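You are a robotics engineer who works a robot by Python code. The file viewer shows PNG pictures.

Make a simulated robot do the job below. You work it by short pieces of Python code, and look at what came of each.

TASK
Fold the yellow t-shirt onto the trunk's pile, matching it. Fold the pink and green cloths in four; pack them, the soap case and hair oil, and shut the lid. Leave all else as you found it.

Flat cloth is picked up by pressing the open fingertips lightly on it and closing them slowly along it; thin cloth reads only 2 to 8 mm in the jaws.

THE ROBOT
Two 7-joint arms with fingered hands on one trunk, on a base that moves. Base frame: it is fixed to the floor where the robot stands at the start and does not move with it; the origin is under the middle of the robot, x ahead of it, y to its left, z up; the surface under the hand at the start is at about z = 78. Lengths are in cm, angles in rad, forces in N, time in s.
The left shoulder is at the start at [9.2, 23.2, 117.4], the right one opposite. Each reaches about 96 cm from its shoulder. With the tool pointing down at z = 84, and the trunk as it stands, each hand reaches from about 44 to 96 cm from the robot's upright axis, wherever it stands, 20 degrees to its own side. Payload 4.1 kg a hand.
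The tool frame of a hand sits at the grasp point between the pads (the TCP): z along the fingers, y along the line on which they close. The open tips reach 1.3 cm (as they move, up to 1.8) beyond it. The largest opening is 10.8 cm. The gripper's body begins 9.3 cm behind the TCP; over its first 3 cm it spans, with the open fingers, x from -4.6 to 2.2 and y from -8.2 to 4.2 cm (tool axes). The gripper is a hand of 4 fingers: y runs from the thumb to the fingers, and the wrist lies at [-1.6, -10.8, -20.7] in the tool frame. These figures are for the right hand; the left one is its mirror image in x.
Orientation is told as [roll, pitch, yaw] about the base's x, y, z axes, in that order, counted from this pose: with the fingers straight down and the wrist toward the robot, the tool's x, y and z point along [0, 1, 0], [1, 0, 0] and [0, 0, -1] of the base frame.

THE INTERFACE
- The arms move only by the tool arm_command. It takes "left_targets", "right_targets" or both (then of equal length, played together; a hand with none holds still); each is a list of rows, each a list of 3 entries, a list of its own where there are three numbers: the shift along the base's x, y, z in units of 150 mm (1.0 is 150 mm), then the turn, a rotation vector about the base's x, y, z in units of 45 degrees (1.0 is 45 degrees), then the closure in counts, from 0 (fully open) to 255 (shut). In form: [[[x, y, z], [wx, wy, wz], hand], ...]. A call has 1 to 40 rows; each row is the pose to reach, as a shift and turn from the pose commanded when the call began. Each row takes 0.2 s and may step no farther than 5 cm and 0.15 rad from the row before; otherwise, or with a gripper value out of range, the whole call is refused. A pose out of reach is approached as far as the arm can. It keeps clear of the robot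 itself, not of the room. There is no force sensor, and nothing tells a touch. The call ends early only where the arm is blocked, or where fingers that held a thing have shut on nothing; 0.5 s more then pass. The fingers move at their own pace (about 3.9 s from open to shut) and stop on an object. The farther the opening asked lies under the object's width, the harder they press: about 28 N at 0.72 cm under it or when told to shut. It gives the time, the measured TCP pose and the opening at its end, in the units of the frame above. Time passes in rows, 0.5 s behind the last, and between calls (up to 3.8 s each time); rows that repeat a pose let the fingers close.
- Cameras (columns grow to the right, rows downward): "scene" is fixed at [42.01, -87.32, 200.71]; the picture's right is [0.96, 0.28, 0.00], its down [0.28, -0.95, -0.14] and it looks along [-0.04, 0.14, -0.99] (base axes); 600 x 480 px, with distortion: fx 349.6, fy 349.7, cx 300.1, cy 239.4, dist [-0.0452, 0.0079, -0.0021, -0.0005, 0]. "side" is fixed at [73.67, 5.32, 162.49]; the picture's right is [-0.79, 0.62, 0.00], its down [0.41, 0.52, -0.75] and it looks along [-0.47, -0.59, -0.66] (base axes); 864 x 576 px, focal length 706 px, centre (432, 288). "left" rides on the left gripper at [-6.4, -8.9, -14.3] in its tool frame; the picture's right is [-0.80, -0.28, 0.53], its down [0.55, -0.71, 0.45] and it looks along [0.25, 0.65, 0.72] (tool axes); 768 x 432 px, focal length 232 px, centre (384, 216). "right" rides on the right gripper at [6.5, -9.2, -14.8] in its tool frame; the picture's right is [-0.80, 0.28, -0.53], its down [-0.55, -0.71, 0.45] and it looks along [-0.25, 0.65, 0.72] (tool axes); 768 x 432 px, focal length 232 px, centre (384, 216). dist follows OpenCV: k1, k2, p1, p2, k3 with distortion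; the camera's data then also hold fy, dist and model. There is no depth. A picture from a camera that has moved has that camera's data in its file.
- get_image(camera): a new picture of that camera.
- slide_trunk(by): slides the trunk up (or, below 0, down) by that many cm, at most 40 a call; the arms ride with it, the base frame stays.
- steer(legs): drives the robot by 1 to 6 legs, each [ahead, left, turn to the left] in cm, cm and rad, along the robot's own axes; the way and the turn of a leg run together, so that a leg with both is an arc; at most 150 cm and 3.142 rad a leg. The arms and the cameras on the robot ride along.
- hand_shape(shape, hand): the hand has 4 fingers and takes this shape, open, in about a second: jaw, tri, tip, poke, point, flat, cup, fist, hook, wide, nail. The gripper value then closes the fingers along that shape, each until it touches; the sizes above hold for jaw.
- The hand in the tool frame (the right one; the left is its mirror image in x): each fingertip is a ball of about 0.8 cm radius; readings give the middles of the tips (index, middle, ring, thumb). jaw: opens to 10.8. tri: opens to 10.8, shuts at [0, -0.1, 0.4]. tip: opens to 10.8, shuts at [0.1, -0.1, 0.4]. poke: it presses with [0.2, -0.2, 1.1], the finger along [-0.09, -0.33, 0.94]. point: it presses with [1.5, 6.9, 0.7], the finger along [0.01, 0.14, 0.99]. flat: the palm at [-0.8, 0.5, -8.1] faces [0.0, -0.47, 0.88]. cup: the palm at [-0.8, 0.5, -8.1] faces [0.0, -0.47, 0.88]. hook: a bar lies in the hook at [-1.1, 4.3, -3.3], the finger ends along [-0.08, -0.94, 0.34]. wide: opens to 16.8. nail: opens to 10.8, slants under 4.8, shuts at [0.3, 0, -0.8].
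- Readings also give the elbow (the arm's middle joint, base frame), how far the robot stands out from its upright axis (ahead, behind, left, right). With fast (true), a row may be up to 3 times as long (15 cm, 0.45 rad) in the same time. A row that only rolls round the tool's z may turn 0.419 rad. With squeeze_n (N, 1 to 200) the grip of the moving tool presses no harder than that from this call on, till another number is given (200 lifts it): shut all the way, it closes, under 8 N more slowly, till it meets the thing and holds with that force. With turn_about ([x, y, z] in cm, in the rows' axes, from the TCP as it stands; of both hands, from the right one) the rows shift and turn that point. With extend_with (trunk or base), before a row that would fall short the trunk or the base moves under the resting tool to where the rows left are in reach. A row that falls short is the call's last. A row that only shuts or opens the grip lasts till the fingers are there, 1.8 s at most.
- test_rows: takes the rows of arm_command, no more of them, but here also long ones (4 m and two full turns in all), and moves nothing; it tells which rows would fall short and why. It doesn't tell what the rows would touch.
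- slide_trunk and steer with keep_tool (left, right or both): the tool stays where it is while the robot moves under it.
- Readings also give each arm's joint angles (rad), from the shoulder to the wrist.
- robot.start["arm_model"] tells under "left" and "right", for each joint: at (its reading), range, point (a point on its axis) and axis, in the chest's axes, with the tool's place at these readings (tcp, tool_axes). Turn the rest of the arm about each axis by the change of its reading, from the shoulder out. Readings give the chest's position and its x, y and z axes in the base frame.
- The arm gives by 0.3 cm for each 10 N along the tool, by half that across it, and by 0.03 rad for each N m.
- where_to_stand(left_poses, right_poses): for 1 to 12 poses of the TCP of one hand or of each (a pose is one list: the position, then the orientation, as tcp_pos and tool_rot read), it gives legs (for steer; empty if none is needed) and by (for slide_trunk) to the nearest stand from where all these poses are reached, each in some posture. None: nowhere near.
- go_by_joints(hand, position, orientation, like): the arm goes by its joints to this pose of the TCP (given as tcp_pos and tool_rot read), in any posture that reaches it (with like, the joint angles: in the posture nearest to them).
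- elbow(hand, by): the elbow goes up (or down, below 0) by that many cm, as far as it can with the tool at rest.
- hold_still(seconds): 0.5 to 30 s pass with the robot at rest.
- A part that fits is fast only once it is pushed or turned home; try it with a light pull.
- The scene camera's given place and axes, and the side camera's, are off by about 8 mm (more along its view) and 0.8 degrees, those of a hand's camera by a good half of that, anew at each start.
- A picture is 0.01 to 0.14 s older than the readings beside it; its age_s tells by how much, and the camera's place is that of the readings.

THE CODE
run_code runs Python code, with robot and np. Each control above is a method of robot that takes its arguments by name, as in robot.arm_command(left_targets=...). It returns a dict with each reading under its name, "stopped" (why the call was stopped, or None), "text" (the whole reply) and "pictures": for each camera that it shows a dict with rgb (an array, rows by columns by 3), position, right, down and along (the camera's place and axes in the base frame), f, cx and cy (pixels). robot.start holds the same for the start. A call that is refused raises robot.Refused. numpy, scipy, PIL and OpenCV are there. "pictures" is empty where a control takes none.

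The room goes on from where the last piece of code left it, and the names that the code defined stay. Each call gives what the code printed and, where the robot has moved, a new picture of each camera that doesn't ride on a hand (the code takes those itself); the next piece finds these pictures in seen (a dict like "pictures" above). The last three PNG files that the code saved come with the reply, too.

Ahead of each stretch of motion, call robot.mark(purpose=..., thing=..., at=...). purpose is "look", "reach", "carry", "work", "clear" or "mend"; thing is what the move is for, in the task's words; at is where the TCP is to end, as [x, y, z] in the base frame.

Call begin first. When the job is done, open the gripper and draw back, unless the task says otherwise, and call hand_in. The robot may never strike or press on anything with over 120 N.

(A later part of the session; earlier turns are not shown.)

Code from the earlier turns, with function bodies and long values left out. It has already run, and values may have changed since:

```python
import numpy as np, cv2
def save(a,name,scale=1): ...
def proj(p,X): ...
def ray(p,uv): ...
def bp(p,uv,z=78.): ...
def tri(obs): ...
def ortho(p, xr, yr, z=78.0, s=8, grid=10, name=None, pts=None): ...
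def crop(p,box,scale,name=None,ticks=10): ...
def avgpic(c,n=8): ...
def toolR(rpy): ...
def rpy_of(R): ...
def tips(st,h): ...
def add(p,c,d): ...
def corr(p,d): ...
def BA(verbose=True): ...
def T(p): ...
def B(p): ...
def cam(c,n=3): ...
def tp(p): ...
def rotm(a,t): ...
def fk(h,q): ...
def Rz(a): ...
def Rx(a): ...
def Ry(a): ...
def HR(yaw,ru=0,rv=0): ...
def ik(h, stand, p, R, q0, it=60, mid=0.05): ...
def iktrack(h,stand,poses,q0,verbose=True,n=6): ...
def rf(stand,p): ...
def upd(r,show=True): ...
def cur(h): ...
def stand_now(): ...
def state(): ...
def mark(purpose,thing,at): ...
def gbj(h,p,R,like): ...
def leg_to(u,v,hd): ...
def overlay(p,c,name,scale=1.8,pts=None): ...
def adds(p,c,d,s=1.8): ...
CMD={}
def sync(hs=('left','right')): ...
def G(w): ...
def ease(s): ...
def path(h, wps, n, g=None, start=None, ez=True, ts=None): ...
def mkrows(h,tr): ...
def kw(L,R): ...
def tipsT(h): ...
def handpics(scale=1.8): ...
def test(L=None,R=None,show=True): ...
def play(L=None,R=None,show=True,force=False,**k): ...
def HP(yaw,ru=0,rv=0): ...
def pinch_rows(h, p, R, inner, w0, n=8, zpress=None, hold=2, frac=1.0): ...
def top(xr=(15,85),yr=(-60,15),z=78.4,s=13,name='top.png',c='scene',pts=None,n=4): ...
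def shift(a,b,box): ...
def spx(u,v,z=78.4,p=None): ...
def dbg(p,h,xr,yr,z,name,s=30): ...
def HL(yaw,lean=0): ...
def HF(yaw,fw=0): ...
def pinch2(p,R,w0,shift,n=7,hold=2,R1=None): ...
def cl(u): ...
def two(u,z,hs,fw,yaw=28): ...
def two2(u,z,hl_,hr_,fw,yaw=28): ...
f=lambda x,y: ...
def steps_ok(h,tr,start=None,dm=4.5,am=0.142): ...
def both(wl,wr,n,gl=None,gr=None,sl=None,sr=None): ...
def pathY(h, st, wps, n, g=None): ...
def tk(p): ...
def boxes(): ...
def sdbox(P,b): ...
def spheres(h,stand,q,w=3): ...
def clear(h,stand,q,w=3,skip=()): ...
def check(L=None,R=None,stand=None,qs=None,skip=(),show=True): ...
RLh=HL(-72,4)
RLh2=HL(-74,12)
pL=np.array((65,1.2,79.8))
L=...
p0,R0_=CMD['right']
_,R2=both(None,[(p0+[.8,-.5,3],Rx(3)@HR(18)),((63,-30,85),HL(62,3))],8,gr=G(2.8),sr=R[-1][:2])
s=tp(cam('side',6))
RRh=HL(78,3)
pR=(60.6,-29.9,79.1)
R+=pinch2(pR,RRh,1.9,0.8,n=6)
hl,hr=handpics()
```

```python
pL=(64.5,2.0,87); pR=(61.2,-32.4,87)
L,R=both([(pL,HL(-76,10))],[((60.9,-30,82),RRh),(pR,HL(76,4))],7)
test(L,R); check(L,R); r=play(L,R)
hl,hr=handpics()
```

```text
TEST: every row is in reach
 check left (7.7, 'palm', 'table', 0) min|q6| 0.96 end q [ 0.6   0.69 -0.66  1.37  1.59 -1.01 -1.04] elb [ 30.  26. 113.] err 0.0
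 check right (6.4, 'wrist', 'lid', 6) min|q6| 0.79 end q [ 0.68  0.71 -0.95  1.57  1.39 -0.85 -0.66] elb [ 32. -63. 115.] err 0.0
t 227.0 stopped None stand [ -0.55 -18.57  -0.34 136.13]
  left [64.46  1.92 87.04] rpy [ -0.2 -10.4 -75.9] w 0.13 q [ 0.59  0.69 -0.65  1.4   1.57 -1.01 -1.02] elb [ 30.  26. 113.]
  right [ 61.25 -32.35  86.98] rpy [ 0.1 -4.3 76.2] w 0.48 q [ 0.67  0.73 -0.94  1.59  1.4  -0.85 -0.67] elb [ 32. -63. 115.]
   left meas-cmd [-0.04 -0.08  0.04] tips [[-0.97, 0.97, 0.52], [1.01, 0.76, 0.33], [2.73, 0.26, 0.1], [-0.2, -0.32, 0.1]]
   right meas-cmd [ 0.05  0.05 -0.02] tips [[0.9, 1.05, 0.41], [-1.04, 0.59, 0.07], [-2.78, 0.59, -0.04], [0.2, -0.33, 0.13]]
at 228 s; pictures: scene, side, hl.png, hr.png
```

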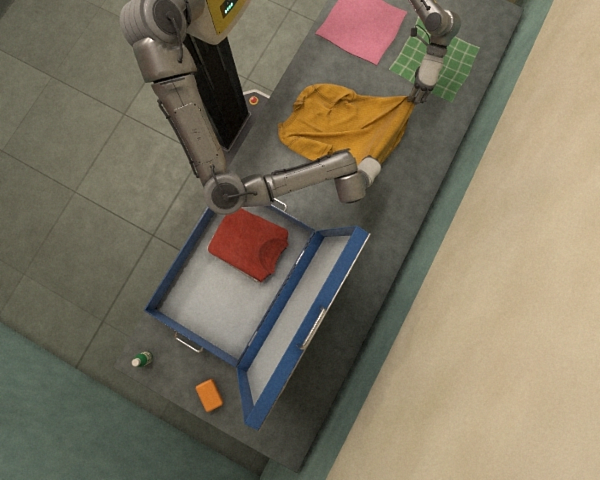

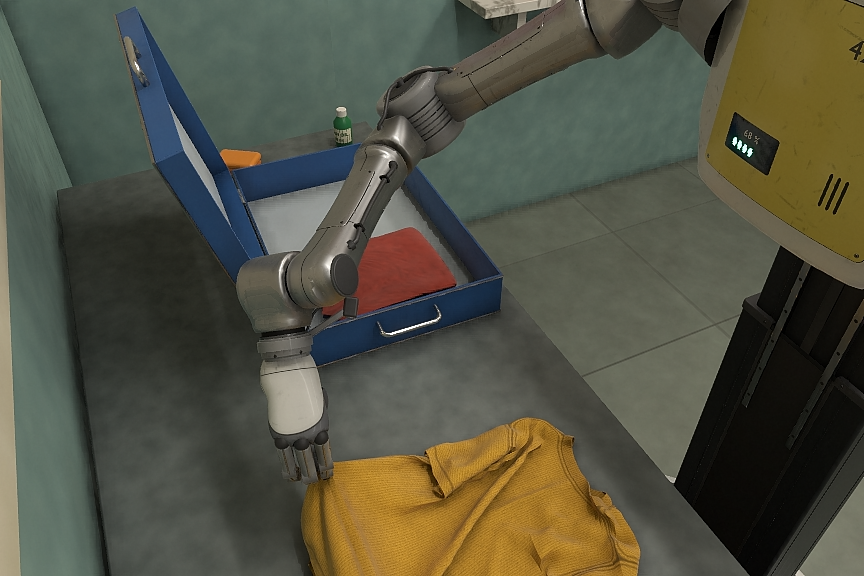

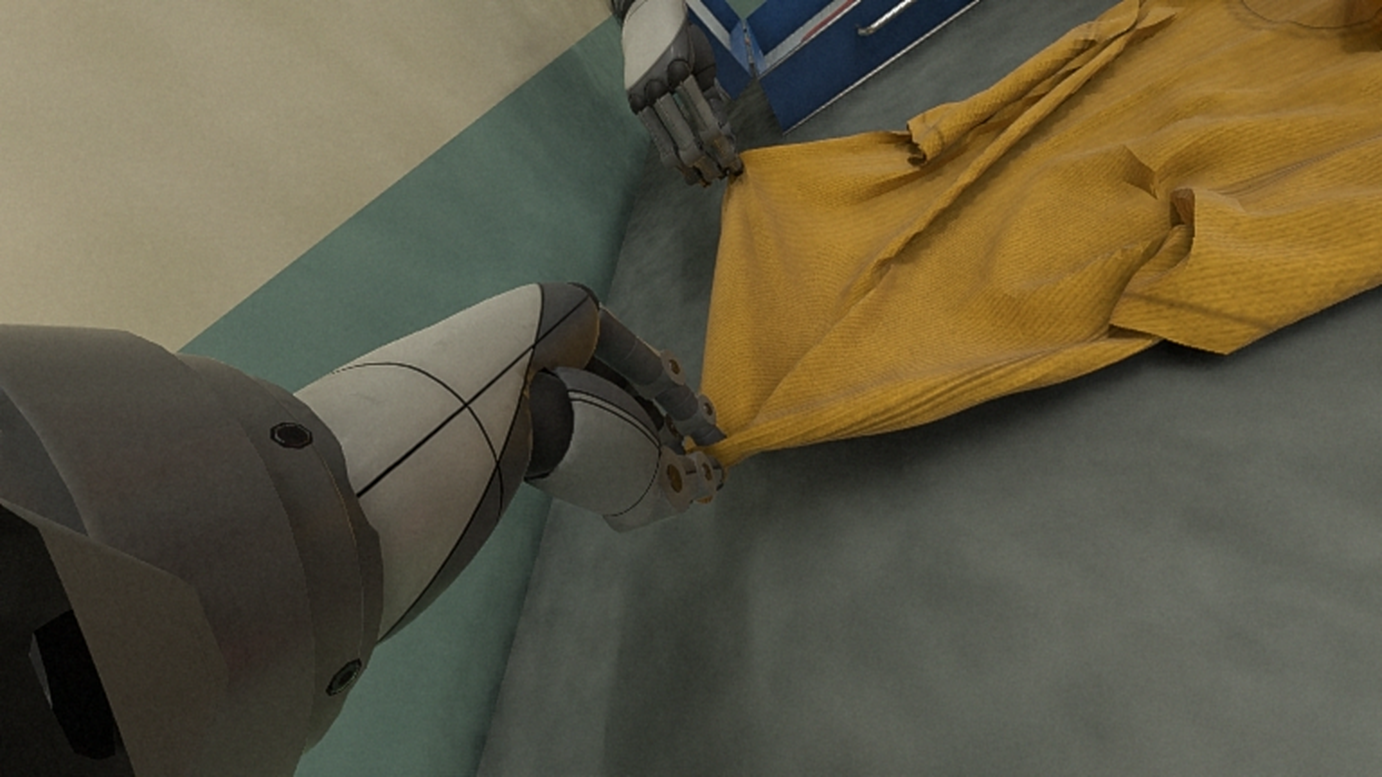

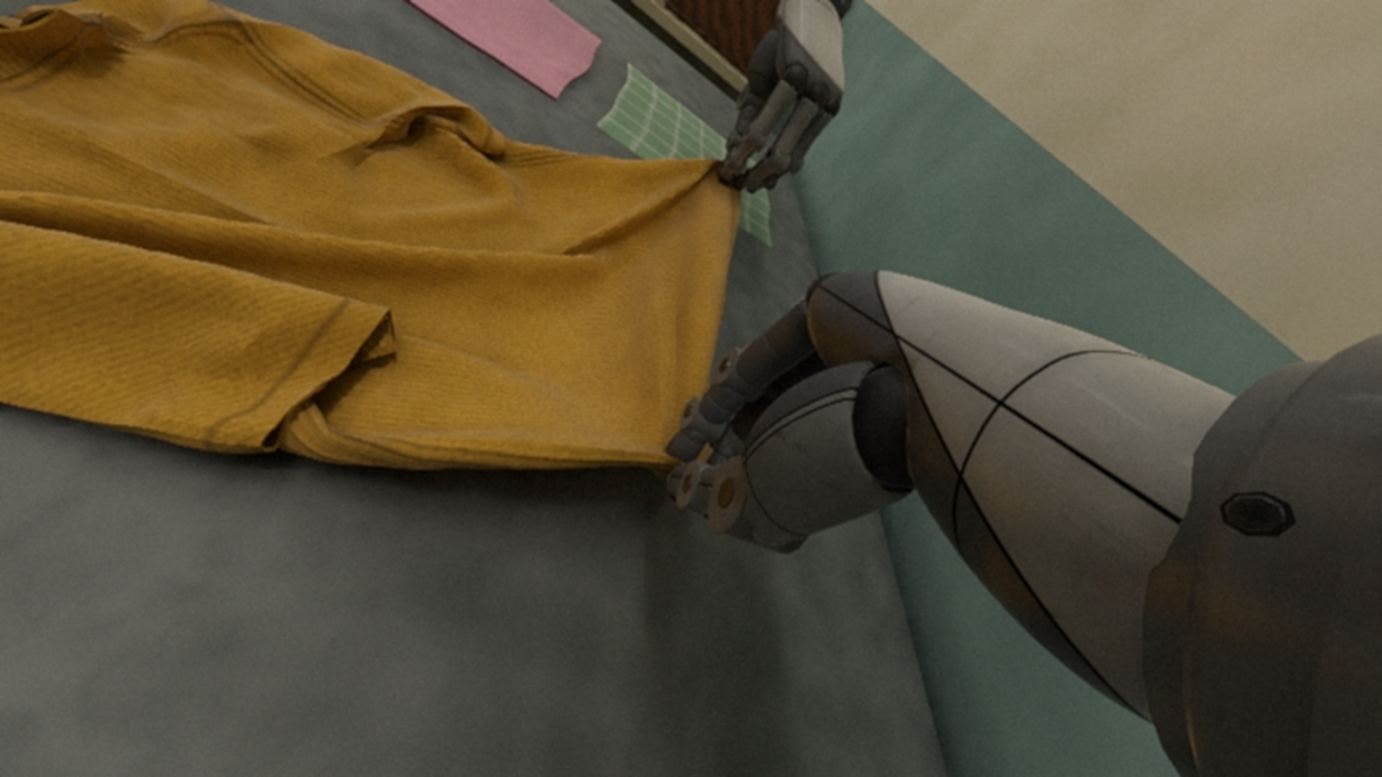

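```python
RLe=HL(-72,20); RRe=HL(70,7)
pL=np.array((67.2,2.4,79.6)); pR=np.array((64.0,-32.0,79.6))
L,R=both([((70.3,2.2,85),HL(-68,16)),((69.3,2.3,81.8),RLe),(pL,RLe)],[((67.6,-32.2,85),HL(68,5)),((66.6,-32.1,81.8),RRe),(pR,RRe)],10)
test(L,R); check(L,R)
```

```text
TEST: every row is in reach
 check left (6.5, 'palm', 'table', 9) min|q6| 0.96 end q [ 0.63  0.5  -0.49  0.86  1.78 -1.04 -1.51] elb [ 33.  19. 111.] err 0.0
 check right (5.8, 'wrist', 'lid', 6) min|q6| 0.73 end q [ 0.65  0.56 -0.92  1.28  1.44 -0.73 -0.83] elb [ 32. -59. 111.] err 0.0
at 228 s; pictures: scene, side
```

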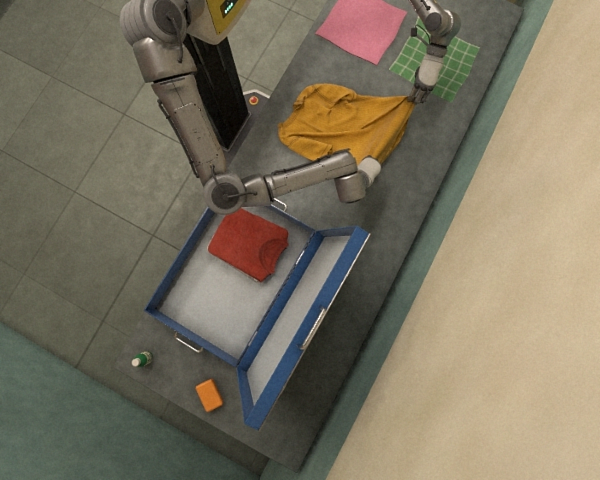

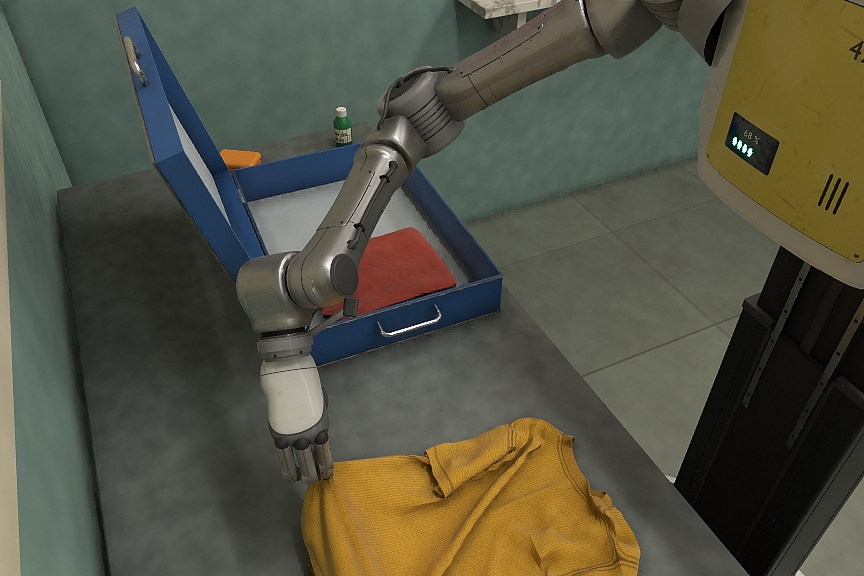

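```python
L+=[(pL,RLe,G(1.2)),(pL+[0,.3,.3],RLe,G(2.2))]; R+=[(pR,RRe,G(1.2)),(pR+[0,-.3,.3],RRe,G(2.2))]
L2,R2=both([(pL+[-.5,2.2,1.4],RLe),(pL+[-5,3.5,7],HL(-72,8))],[(pR+[-.6,-1.6,1.4],HL(64,4)),(pR+[-6,-1.5,7],HL(56,0))],6,gl=G(2.6),gr=G(2.6),sl=L[-1][:2],sr=R[-1][:2])
L+=L2;R+=R2
test(L,R); check(L,R); r=play(L,R)
hl,hr=handpics()
top((15,78),(-45,12),78.4,15)
```

```text
TEST: every row is in reach
 check left (6.5, 'palm', 'table', 9) min|q6| 0.96 end q [ 0.51  0.77 -0.64  1.48  1.54 -0.97 -0.95] elb [ 27.  29. 113.] err 0.0
 check right (5.4, 'wrist', 'lid', 12) min|q6| 0.71 end q [ 0.52  0.73 -0.93  1.78  0.88 -0.86 -0.04] elb [ 27. -65. 112.] err 0.0
t 232.5 stopped None stand [ -0.55 -18.57  -0.34 136.1 ]
  left [62.12  5.83 86.61] rpy [ -0.1  -8.  -71.8] w 2.52 q [ 0.51  0.78 -0.65  1.5   1.53 -0.96 -0.93] elb [ 27.  29. 113.]
  right [ 58.   -33.46  86.64] rpy [-0.1 -0.1 55.8] w 2.48 q [ 0.51  0.74 -0.92  1.8   0.87 -0.86 -0.03] elb [ 26. -65. 112.]
   left meas-cmd [-0.08 -0.07  0.01] tips [[-0.88, 2.15, 0.4], [1.02, 2.06, 0.46], [2.68, 2.13, 0.12], [0.11, -2.25, 0.31]]
   right meas-cmd [0.   0.04 0.04] tips [[0.9, 2.06, 0.53], [-1.03, 2.09, 0.38], [-2.79, 2.11, 0.03], [-0.14, -2.08, 0.32]]
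at 232 s; pictures: scene, side, hl.png, hr.png, top.png
```

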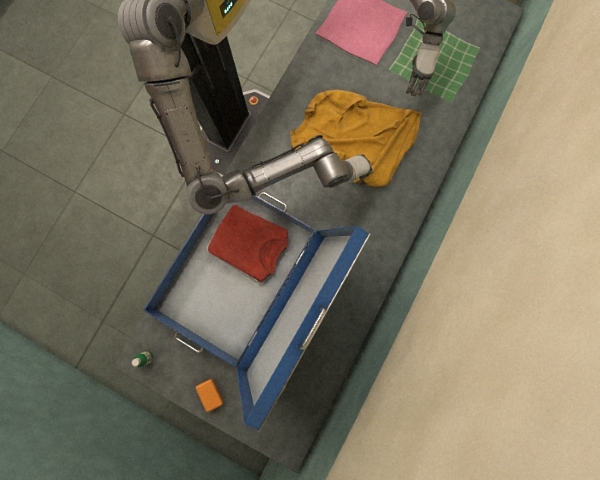

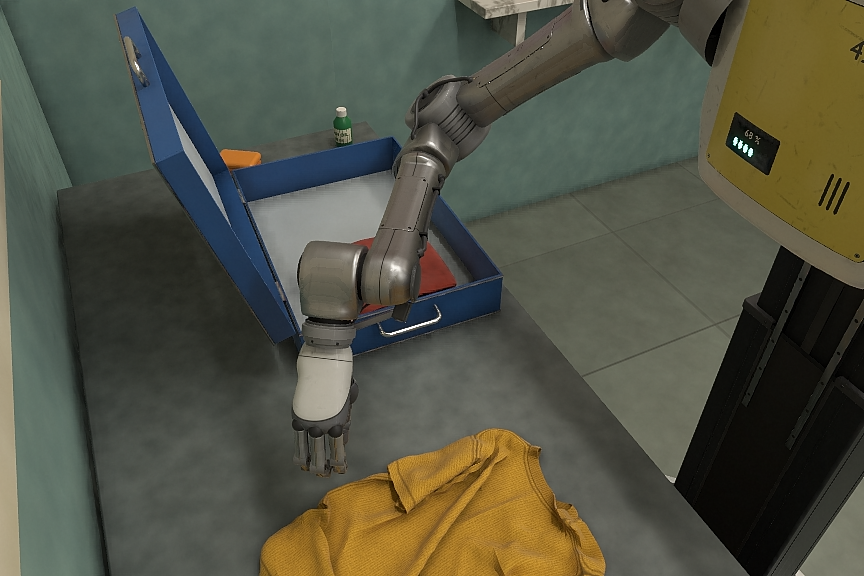

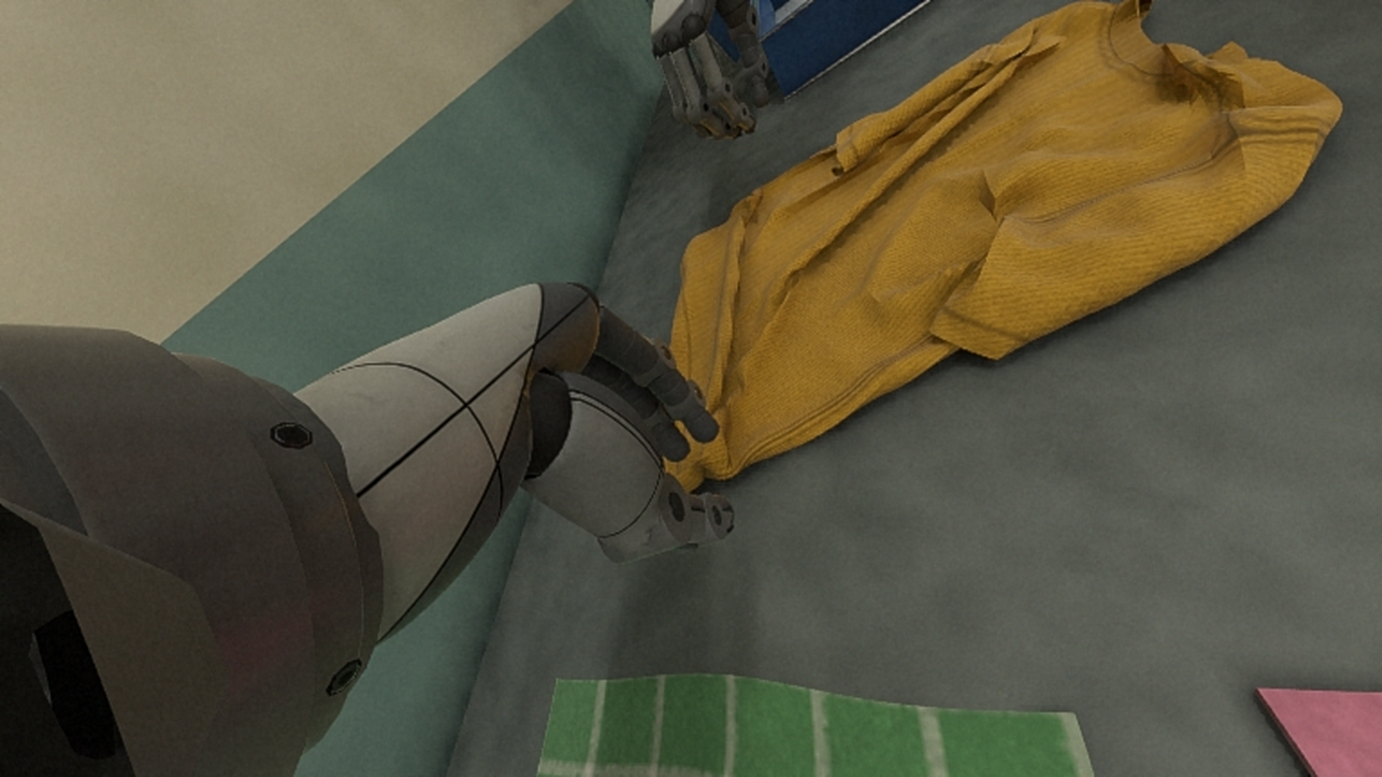

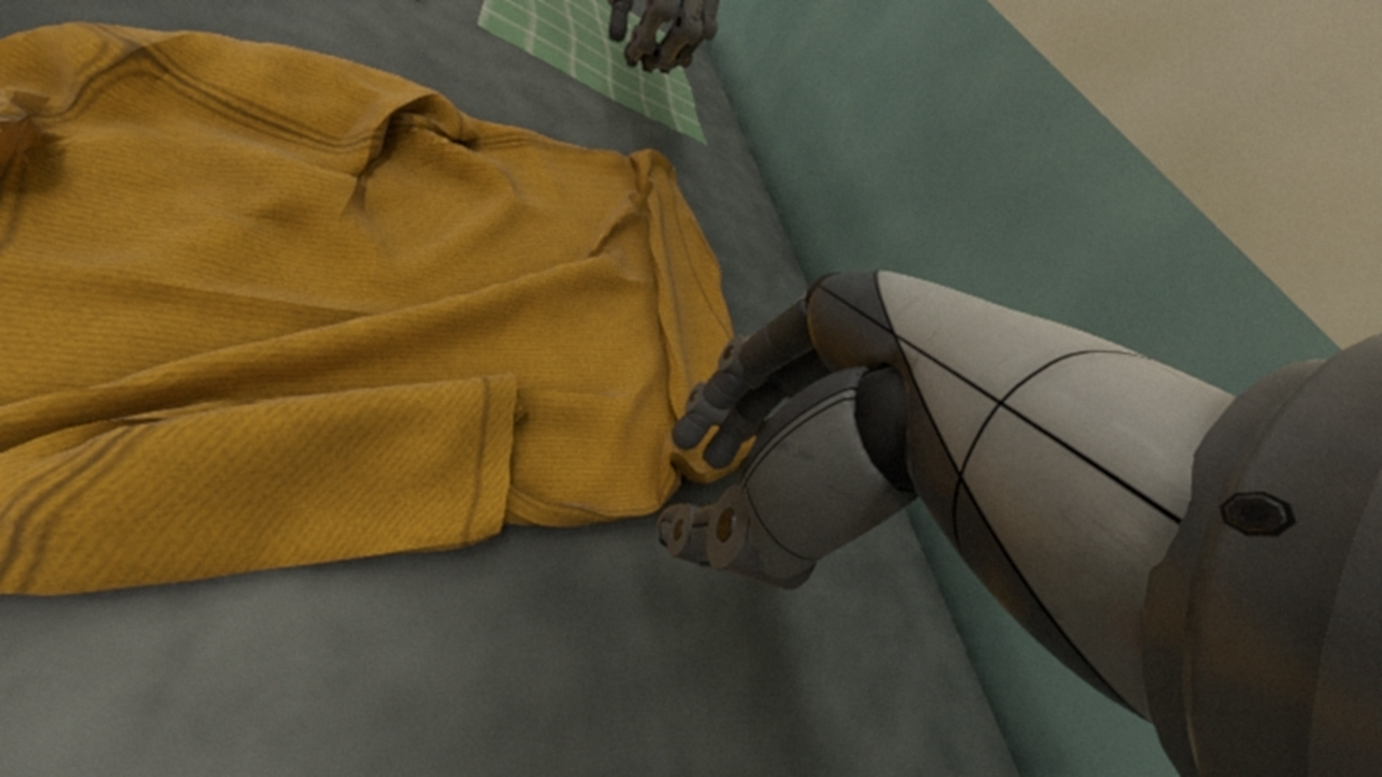

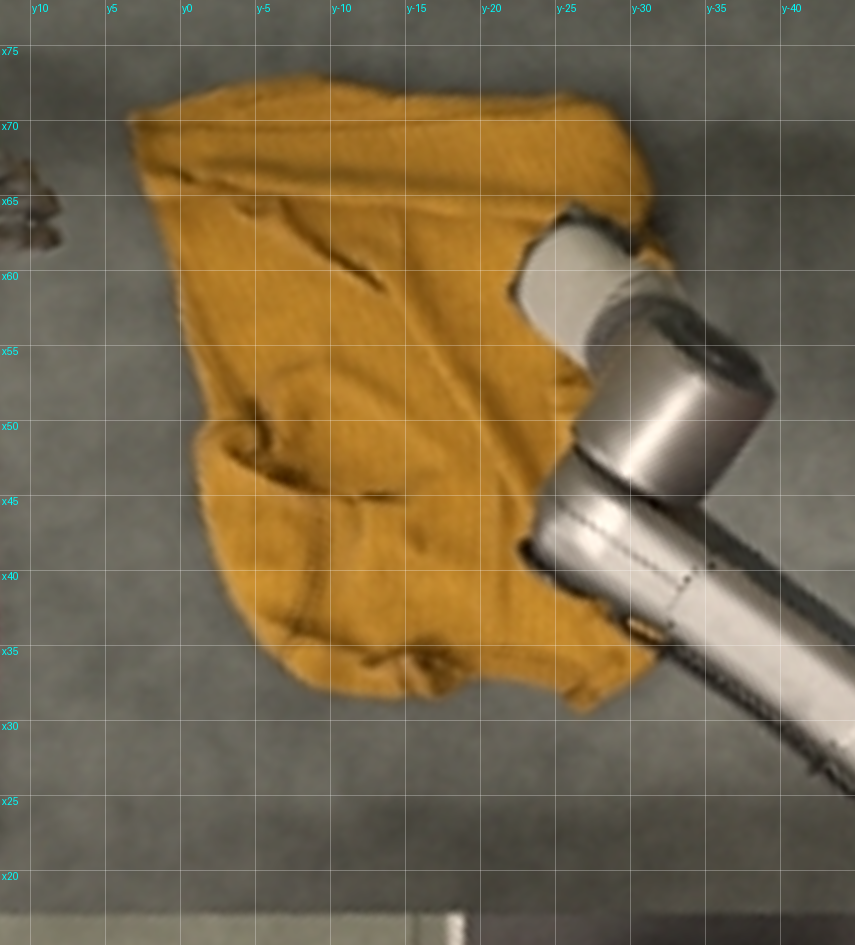

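```python
mark('mend','yellow t-shirt: take both shoulder ends to smooth it out',(35,-29,87))
upd(robot.steer(legs=[leg_to(-12.5,-16,0)])); sync()
L,R=both([((36,-1,88),HL(-40,0))],[((36,-32,88),HL(40,0))],6)
test(L,R); check(L,R); r=play(L,R)
hl,hr=handpics()
s=tp(cam('side',8)); crop(s,(370,415,630,576),5,'side.png',20)
```

```text
t 234.4 stopped None stand [-12.72 -16.12   0.29 136.1 ]
  left [50.05  8.81 86.54] rpy [ -0.2  -8.2 -71.4] w 2.52 q [ 0.51  0.78 -0.64  1.5   1.53 -0.96 -0.93] elb [ 15.  32. 113.]
  right [ 46.23 -30.54  86.53] rpy [ 0.   0.  56.3] w 2.48 q [ 0.51  0.74 -0.92  1.8   0.87 -0.86 -0.04] elb [ 15. -62. 112.]
TEST: every row is in reach
 check left (14.3, 'palm', 'table', 0) min|q6| 0.86 end q [ 0.15  0.63 -0.72  2.11  0.43 -1.11  0.24] elb [  2.  28. 105.] err 0.0
 check right (14.5, 'palm', 'table', 0) min|q6| 0.87 end q [ 0.21  0.74 -0.83  2.11  0.42 -1.03  0.38] elb [  5. -64. 108.] err 0.0
t 236.6 stopped None stand [-12.71 -16.12   0.29 136.11]
  left [35.92 -1.01 88.15] rpy [  0.1  -0.1 -39.9] w 2.52 q [ 0.13  0.61 -0.7   2.13  0.41 -1.13  0.23] elb [  2.  28. 104.]
  right [ 35.85 -32.07  88.11] rpy [ 0.1 -0.3 40.2] w 2.48 q [ 0.19  0.76 -0.82  2.14  0.41 -1.02  0.37] elb [  4. -64. 108.]
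   left meas-cmd [-0.08 -0.01  0.15] tips [[-0.88, 2.15, 0.4], [1.02, 2.06, 0.46], [2.68, 2.13, 0.12], [0.11, -2.25, 0.31]]
   right meas-cmd [-0.15 -0.07  0.11] tips [[0.9, 2.06, 0.53], [-1.03, 2.09, 0.38], [-2.79, 2.11, 0.03], [-0.14, -2.08, 0.32]]
at 237 s; pictures: scene, side, hl.png, hr.png, side.png
```

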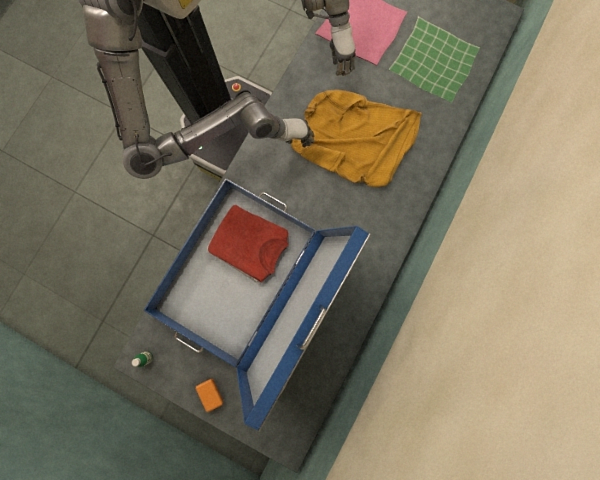

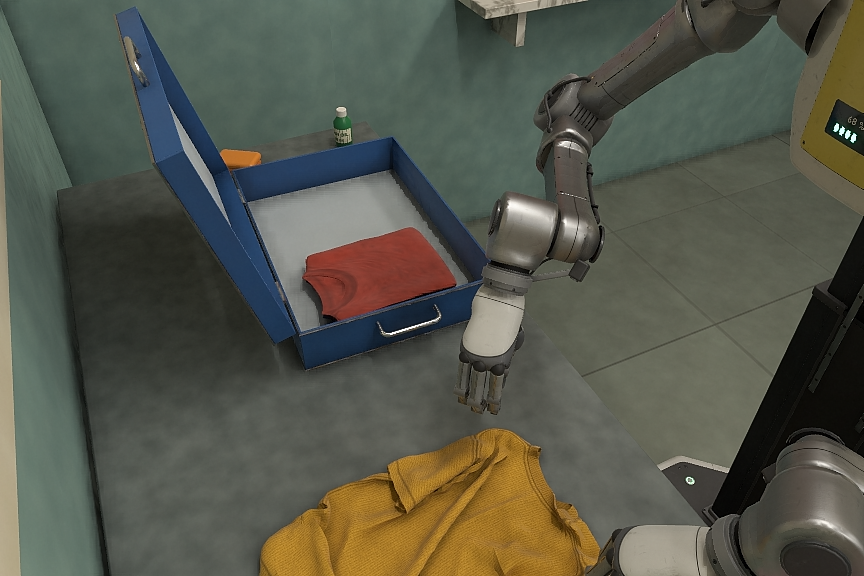

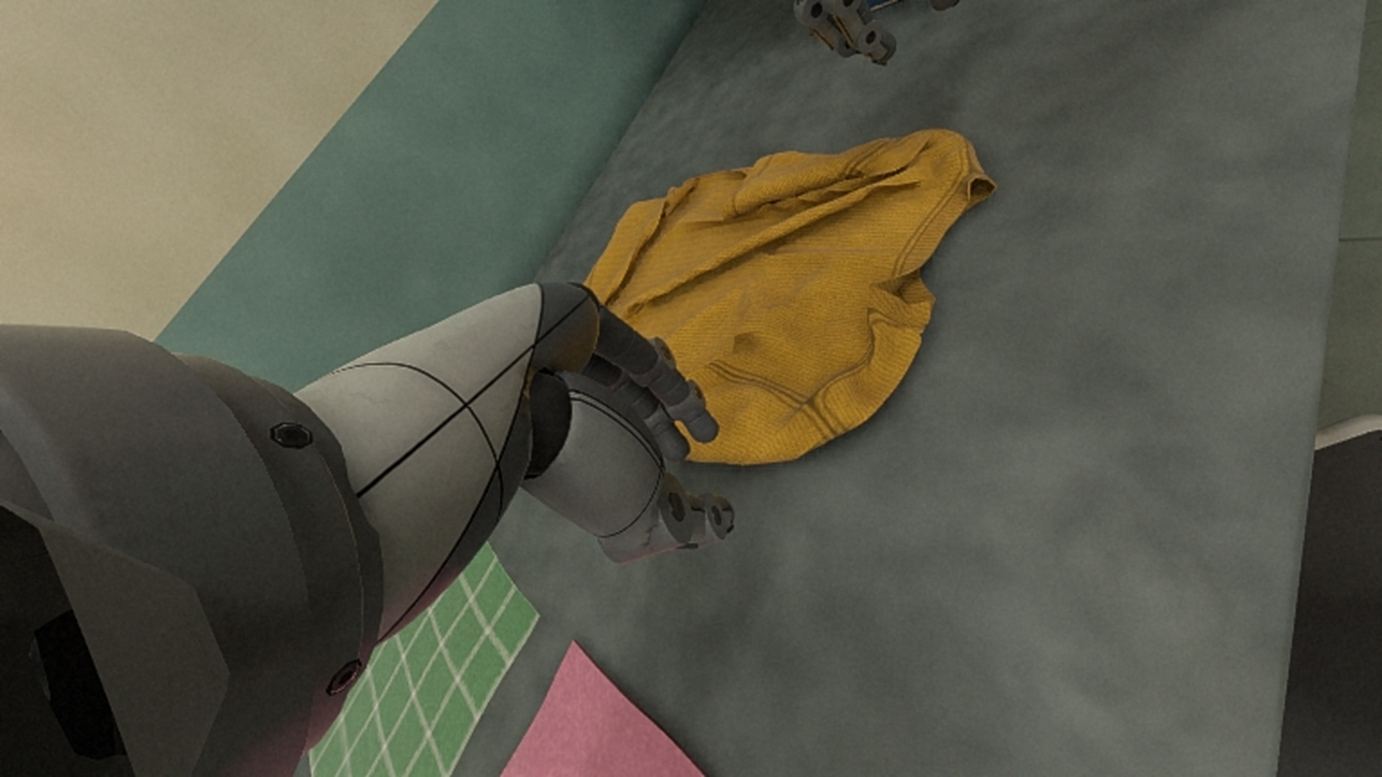

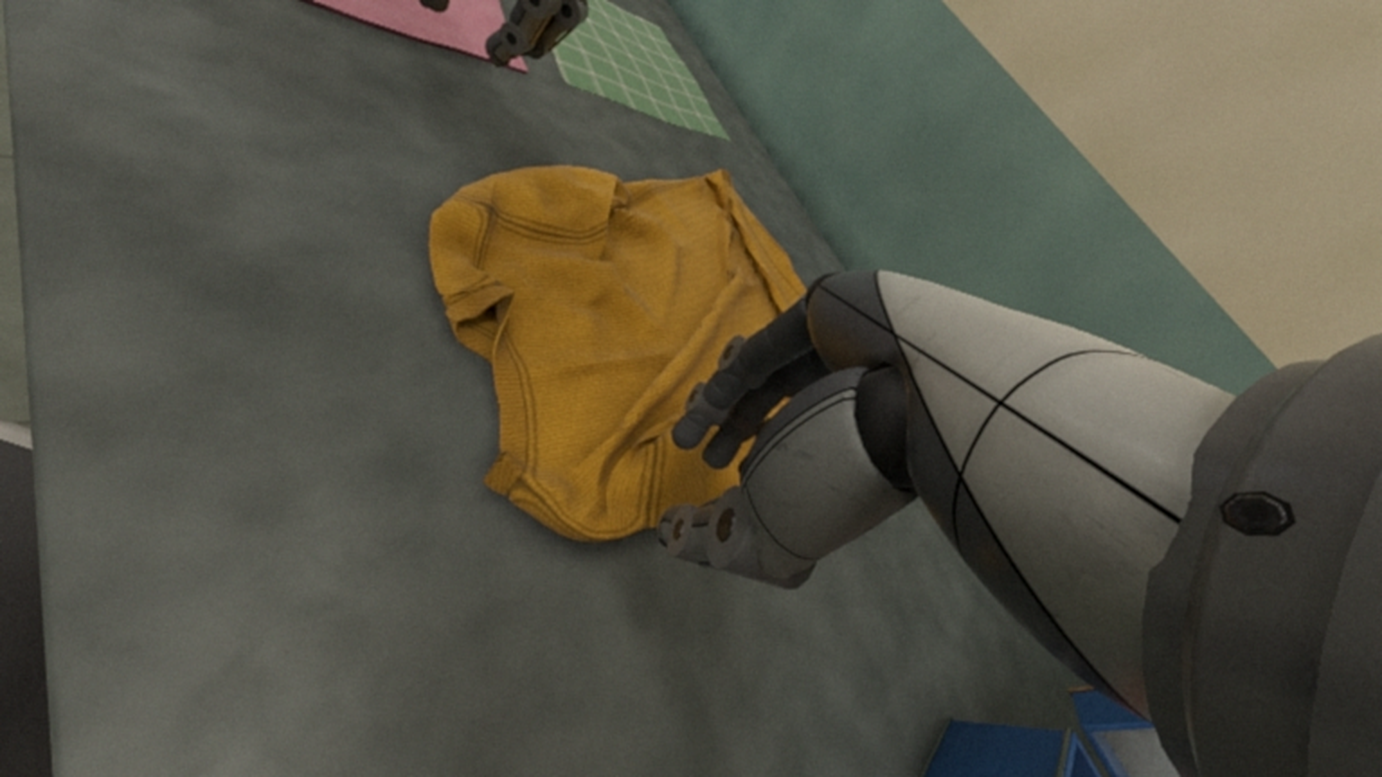

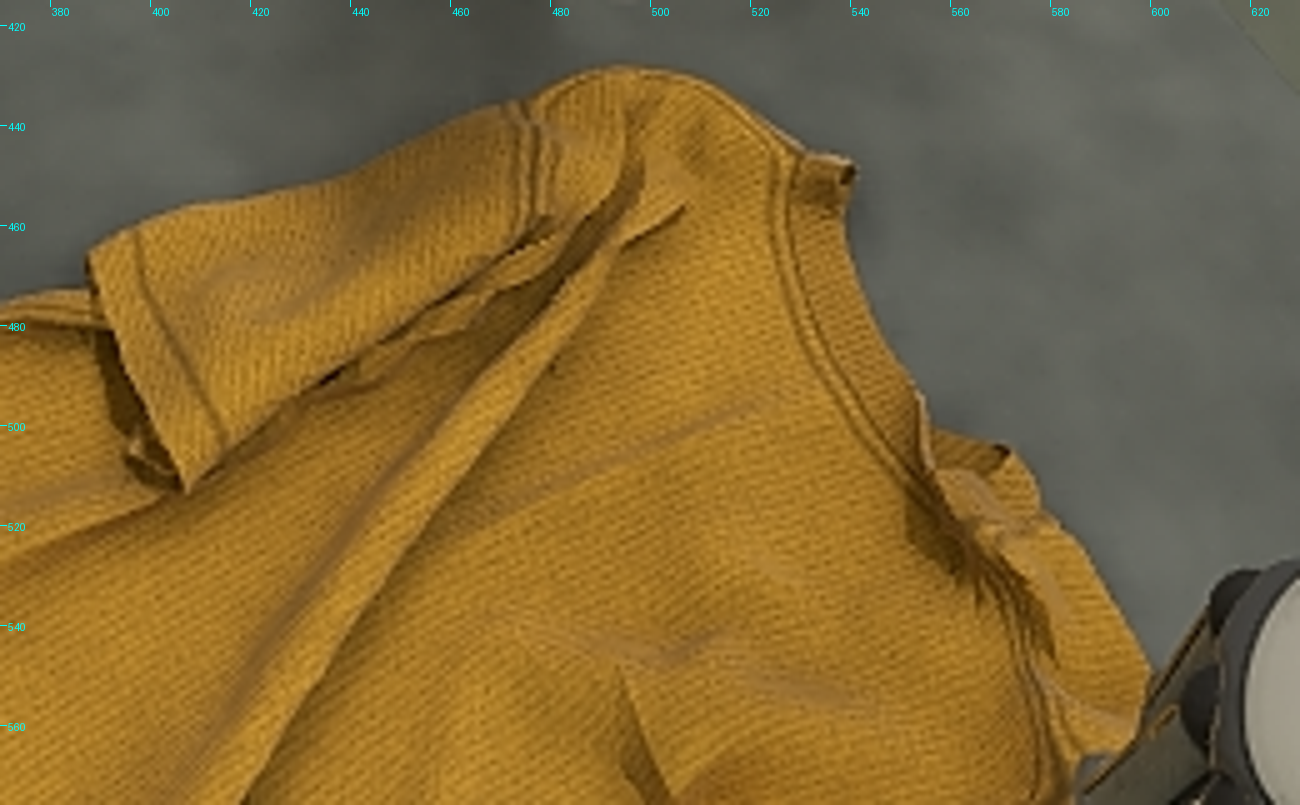

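```python
JL=tri([(hl,f(805,402)),(hr,f(492,208))]); print('left junction',JL)
JR=tri([(s,(475,436)),(hr,f(645,528))]); print('right junction',JR)
print('Rtip',tri([(s,(540,450)),(hr,f(485,482)),(hl,f(996,187))]))
ortho(hl,(26,54),(-20,4),80.3,36,2,'dl.png',pts=[JL[0]])
ortho(hr,(26,54),(-38,-14),79.5,36,2,'c1.png',pts=[JR[0]])
```

```text
left junction (array([36.56, -8.33, 79.84]), [0.13642706625795573, 0.1364270662579561])
right junction (array([ 38.05, -33.01,  78.84]), [0.020062570410035917, 0.02006257041003975])
Rtip (array([ 30.58, -27.1 ,  78.37]), [0.0359596473154942, 0.04734416704709805, 0.015262920686344028])
at 237 s; pictures: dl.png, c1.png
```

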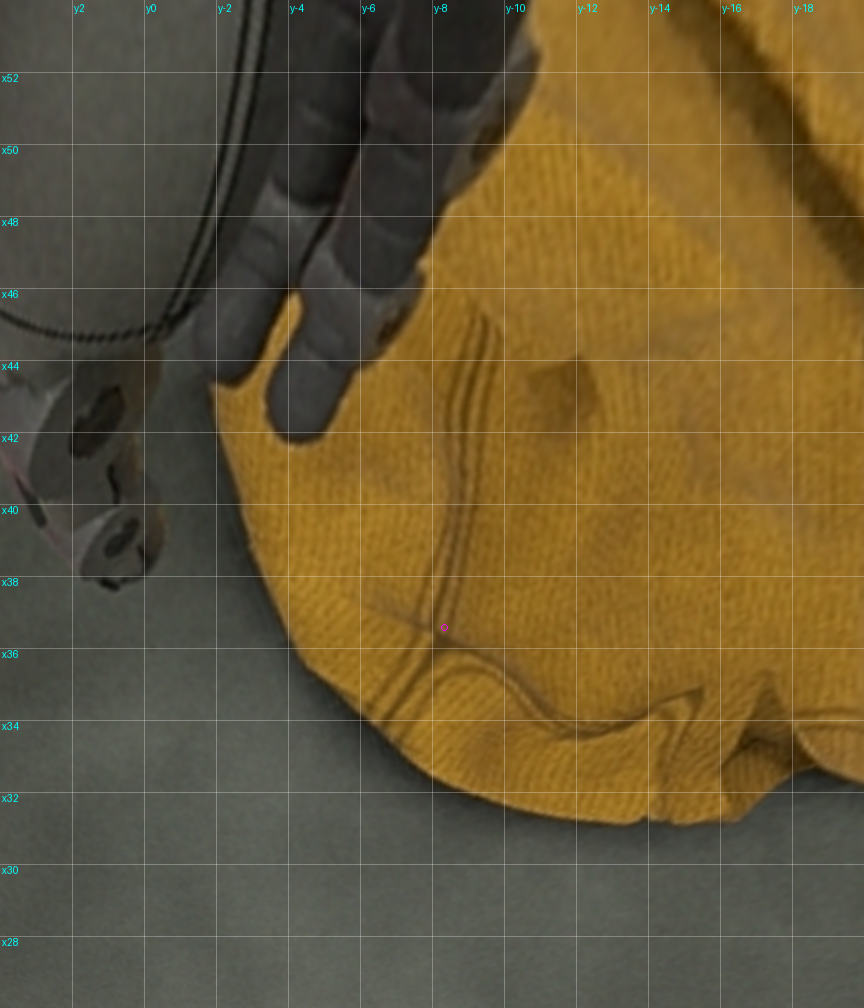

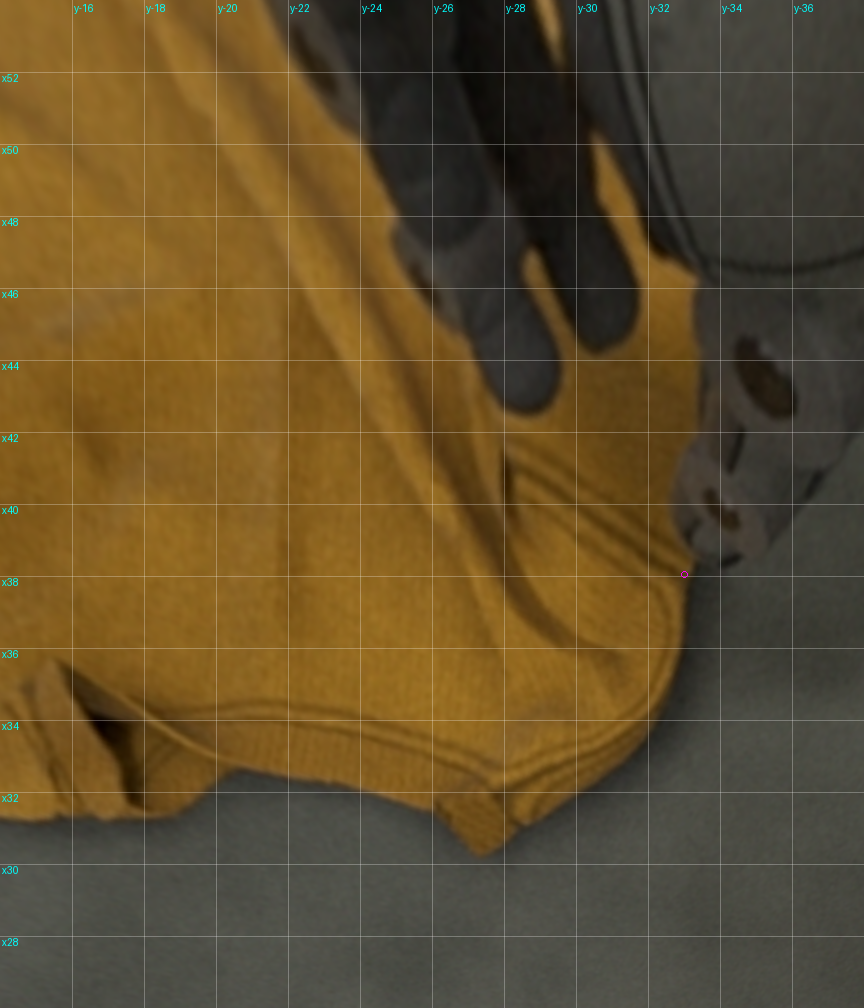

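```python
RLj=HL(-32,3); RRj=HL(78,3)
pL=(37.0,-6.6,79.25); pR=(39.3,-31.9,79.25)
L,R=both([((36.9,-6.2,83),RLj),(pL,RLj)],[((39.1,-31.9,83),RRj),(pR,RRj)],8,gl=G(2.5),gr=G(2.1))
L+=pinch2(pL,RLj,2.5,0.6,n=7); R+=pinch2(pR,RRj,2.1,0.8,n=7)
test(L,R); check(L,R); r=play(L,R,squeeze_n=14)
hl,hr=handpics()
```

```text
TEST: every row is in reach
 check left (7.0, 'palm', 'table', 9) min|q6| 0.93 end q [ 0.09  0.38 -0.76  1.81  0.13 -0.93  0.31] elb [  0.  20. 100.] err 0.0
 check right (7.0, 'palm', 'table', 9) min|q6| 0.65 end q [ 0.54  0.8  -1.12  1.71  1.26 -0.65 -0.61] elb [ 15. -64. 113.] err 0.0
t 241.4 stopped None stand [-12.71 -16.12   0.29 136.11]
  left [37.42 -7.03 79.45] rpy [  0.2  -3.1 -32. ] w 0.97 q [ 0.08  0.37 -0.76  1.82  0.11 -0.94  0.32] elb [ -0.  20. 100.]
  right [ 39.3  -31.17  79.36] rpy [ 0.1 -3.3 78. ] w 0.73 q [ 0.52  0.81 -1.1   1.73  1.25 -0.66 -0.61] elb [ 14. -64. 113.]
   left meas-cmd [-0.08 -0.11  0.2 ] tips [[-0.84, 1.01, 0.33], [0.79, 1.09, 0.3], [2.72, 0.71, 0.02], [-0.14, -0.51, 0.08]]
   right meas-cmd [-0.17 -0.06  0.11] tips [[0.82, 1.07, 0.44], [-1.06, 1.06, 0.26], [-2.73, 0.79, -0.02], [0.14, -0.41, 0.1]]
at 241 s; pictures: scene, side, hl.png, hr.png
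```

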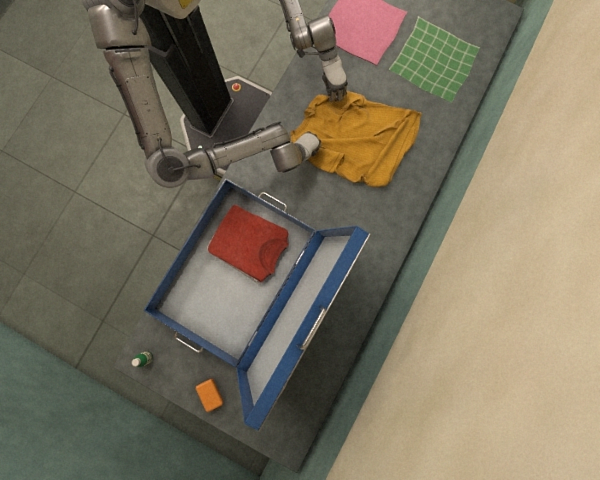

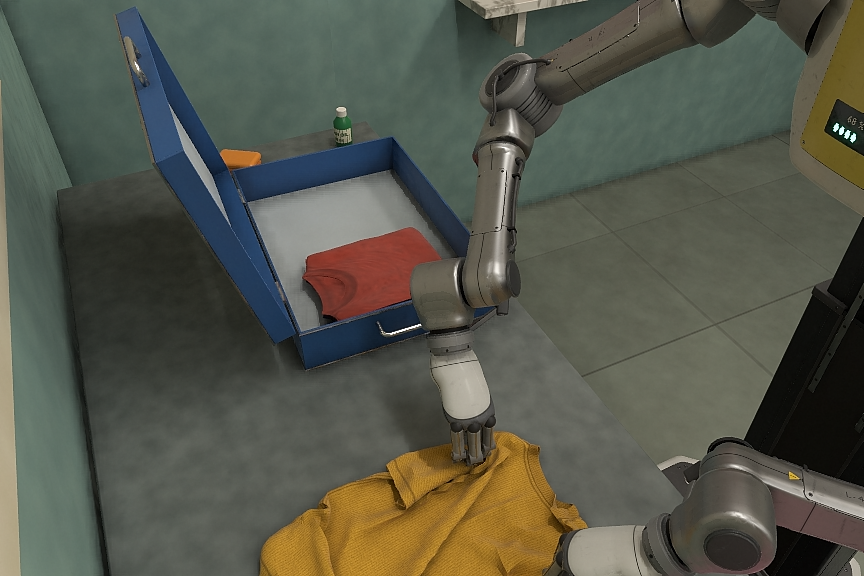

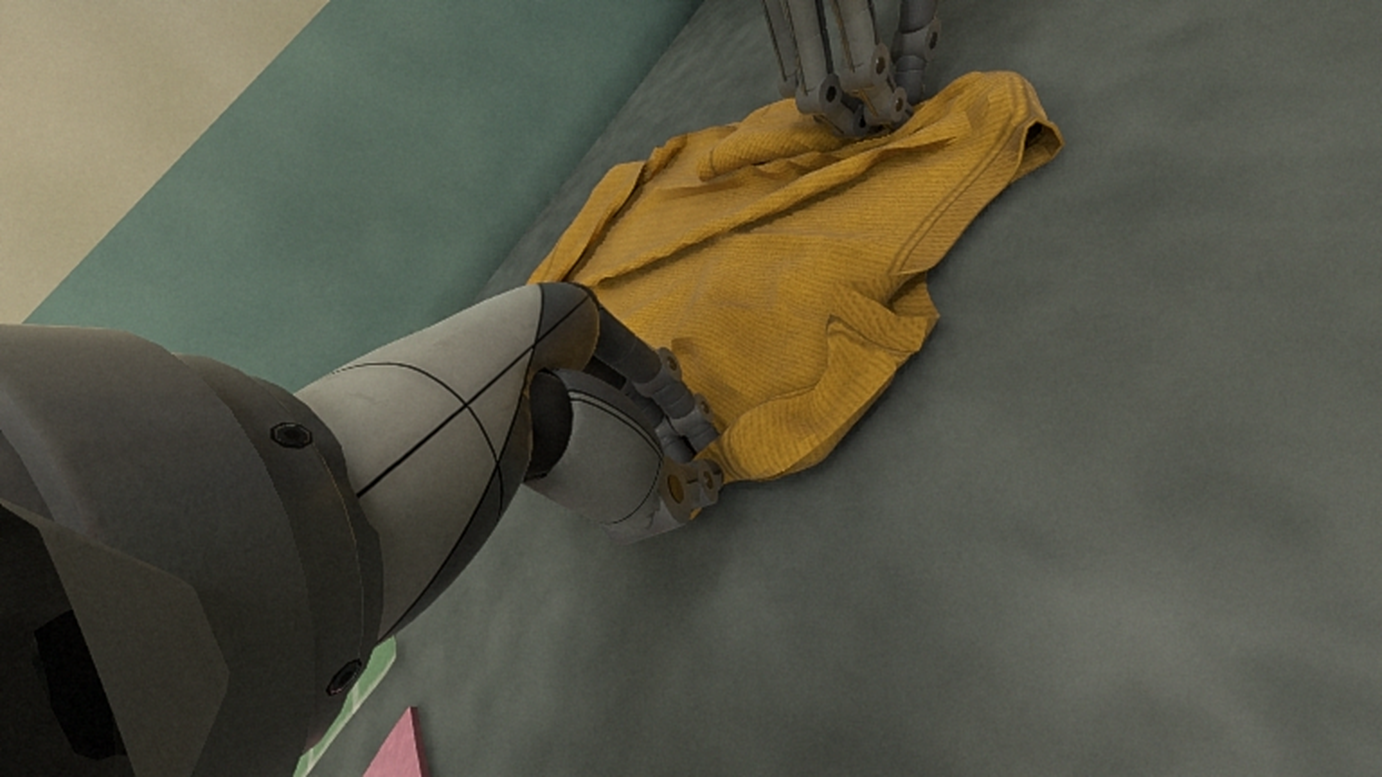

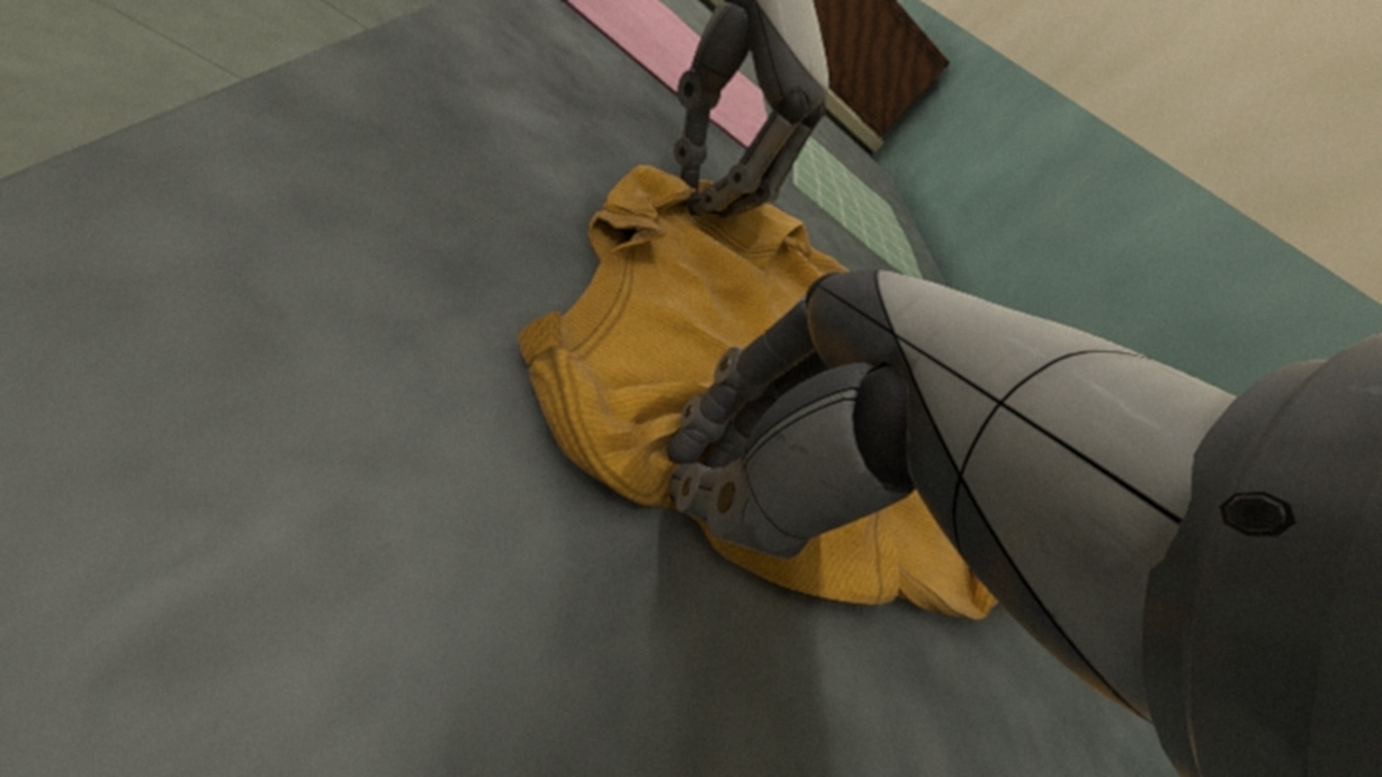

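```python
VC=-15.5
pL=(46,VC+16.0,97); pR=(46.3,VC-16.0,97)
L,R=both([((38,-5.6,83),HL(-30,4)),(pL,HL(-20,18))],[((39.2,-31.3,83),HL(68,4)),(pR,HL(24,18))],9)
test(L,R); check(L,R); r=play(L,R)
hl,hr=handpics()
```

```text
TEST: every row is in reach
 check left (7.9, 'palm', 'table', 0) min|q6| 0.95 end q [ 0.15  0.47 -0.52  2.09  0.14 -1.04  0.43] elb [  3.  23. 102.] err 0.0
 check right (8.0, 'palm', 'table', 0) min|q6| 0.66 end q [ 0.2   0.57 -0.62  2.08  0.17 -0.98  0.53] elb [  5. -59. 104.] err 0.0
t 244.6 stopped None stand [-12.71 -16.12   0.29 136.11]
  left [45.95  0.47 97.03] rpy [  0.1 -18.1 -20.1] w 0.63 q [ 0.14  0.45 -0.52  2.1   0.12 -1.05  0.42] elb [  3.  23. 102.]
  right [ 46.26 -31.45  97.11] rpy [  0.1 -18.1  24. ] w 0.23 q [ 0.19  0.57 -0.6   2.1   0.17 -0.99  0.51] elb [  5. -59. 104.]
   left meas-cmd [-0.05 -0.03  0.03] tips [[-0.89, 1.04, 0.46], [1.04, 1.07, 0.34], [2.72, 0.52, 0.02], [-0.14, -0.51, 0.08]]
   right meas-cmd [-0.04  0.05  0.11] tips [[1.01, 1.12, 0.47], [-0.98, 0.47, 0.08], [-2.78, 0.46, 0.03], [0.2, -0.22, 0.11]]
at 246 s; pictures: scene, side, hl.png, hr.png
```

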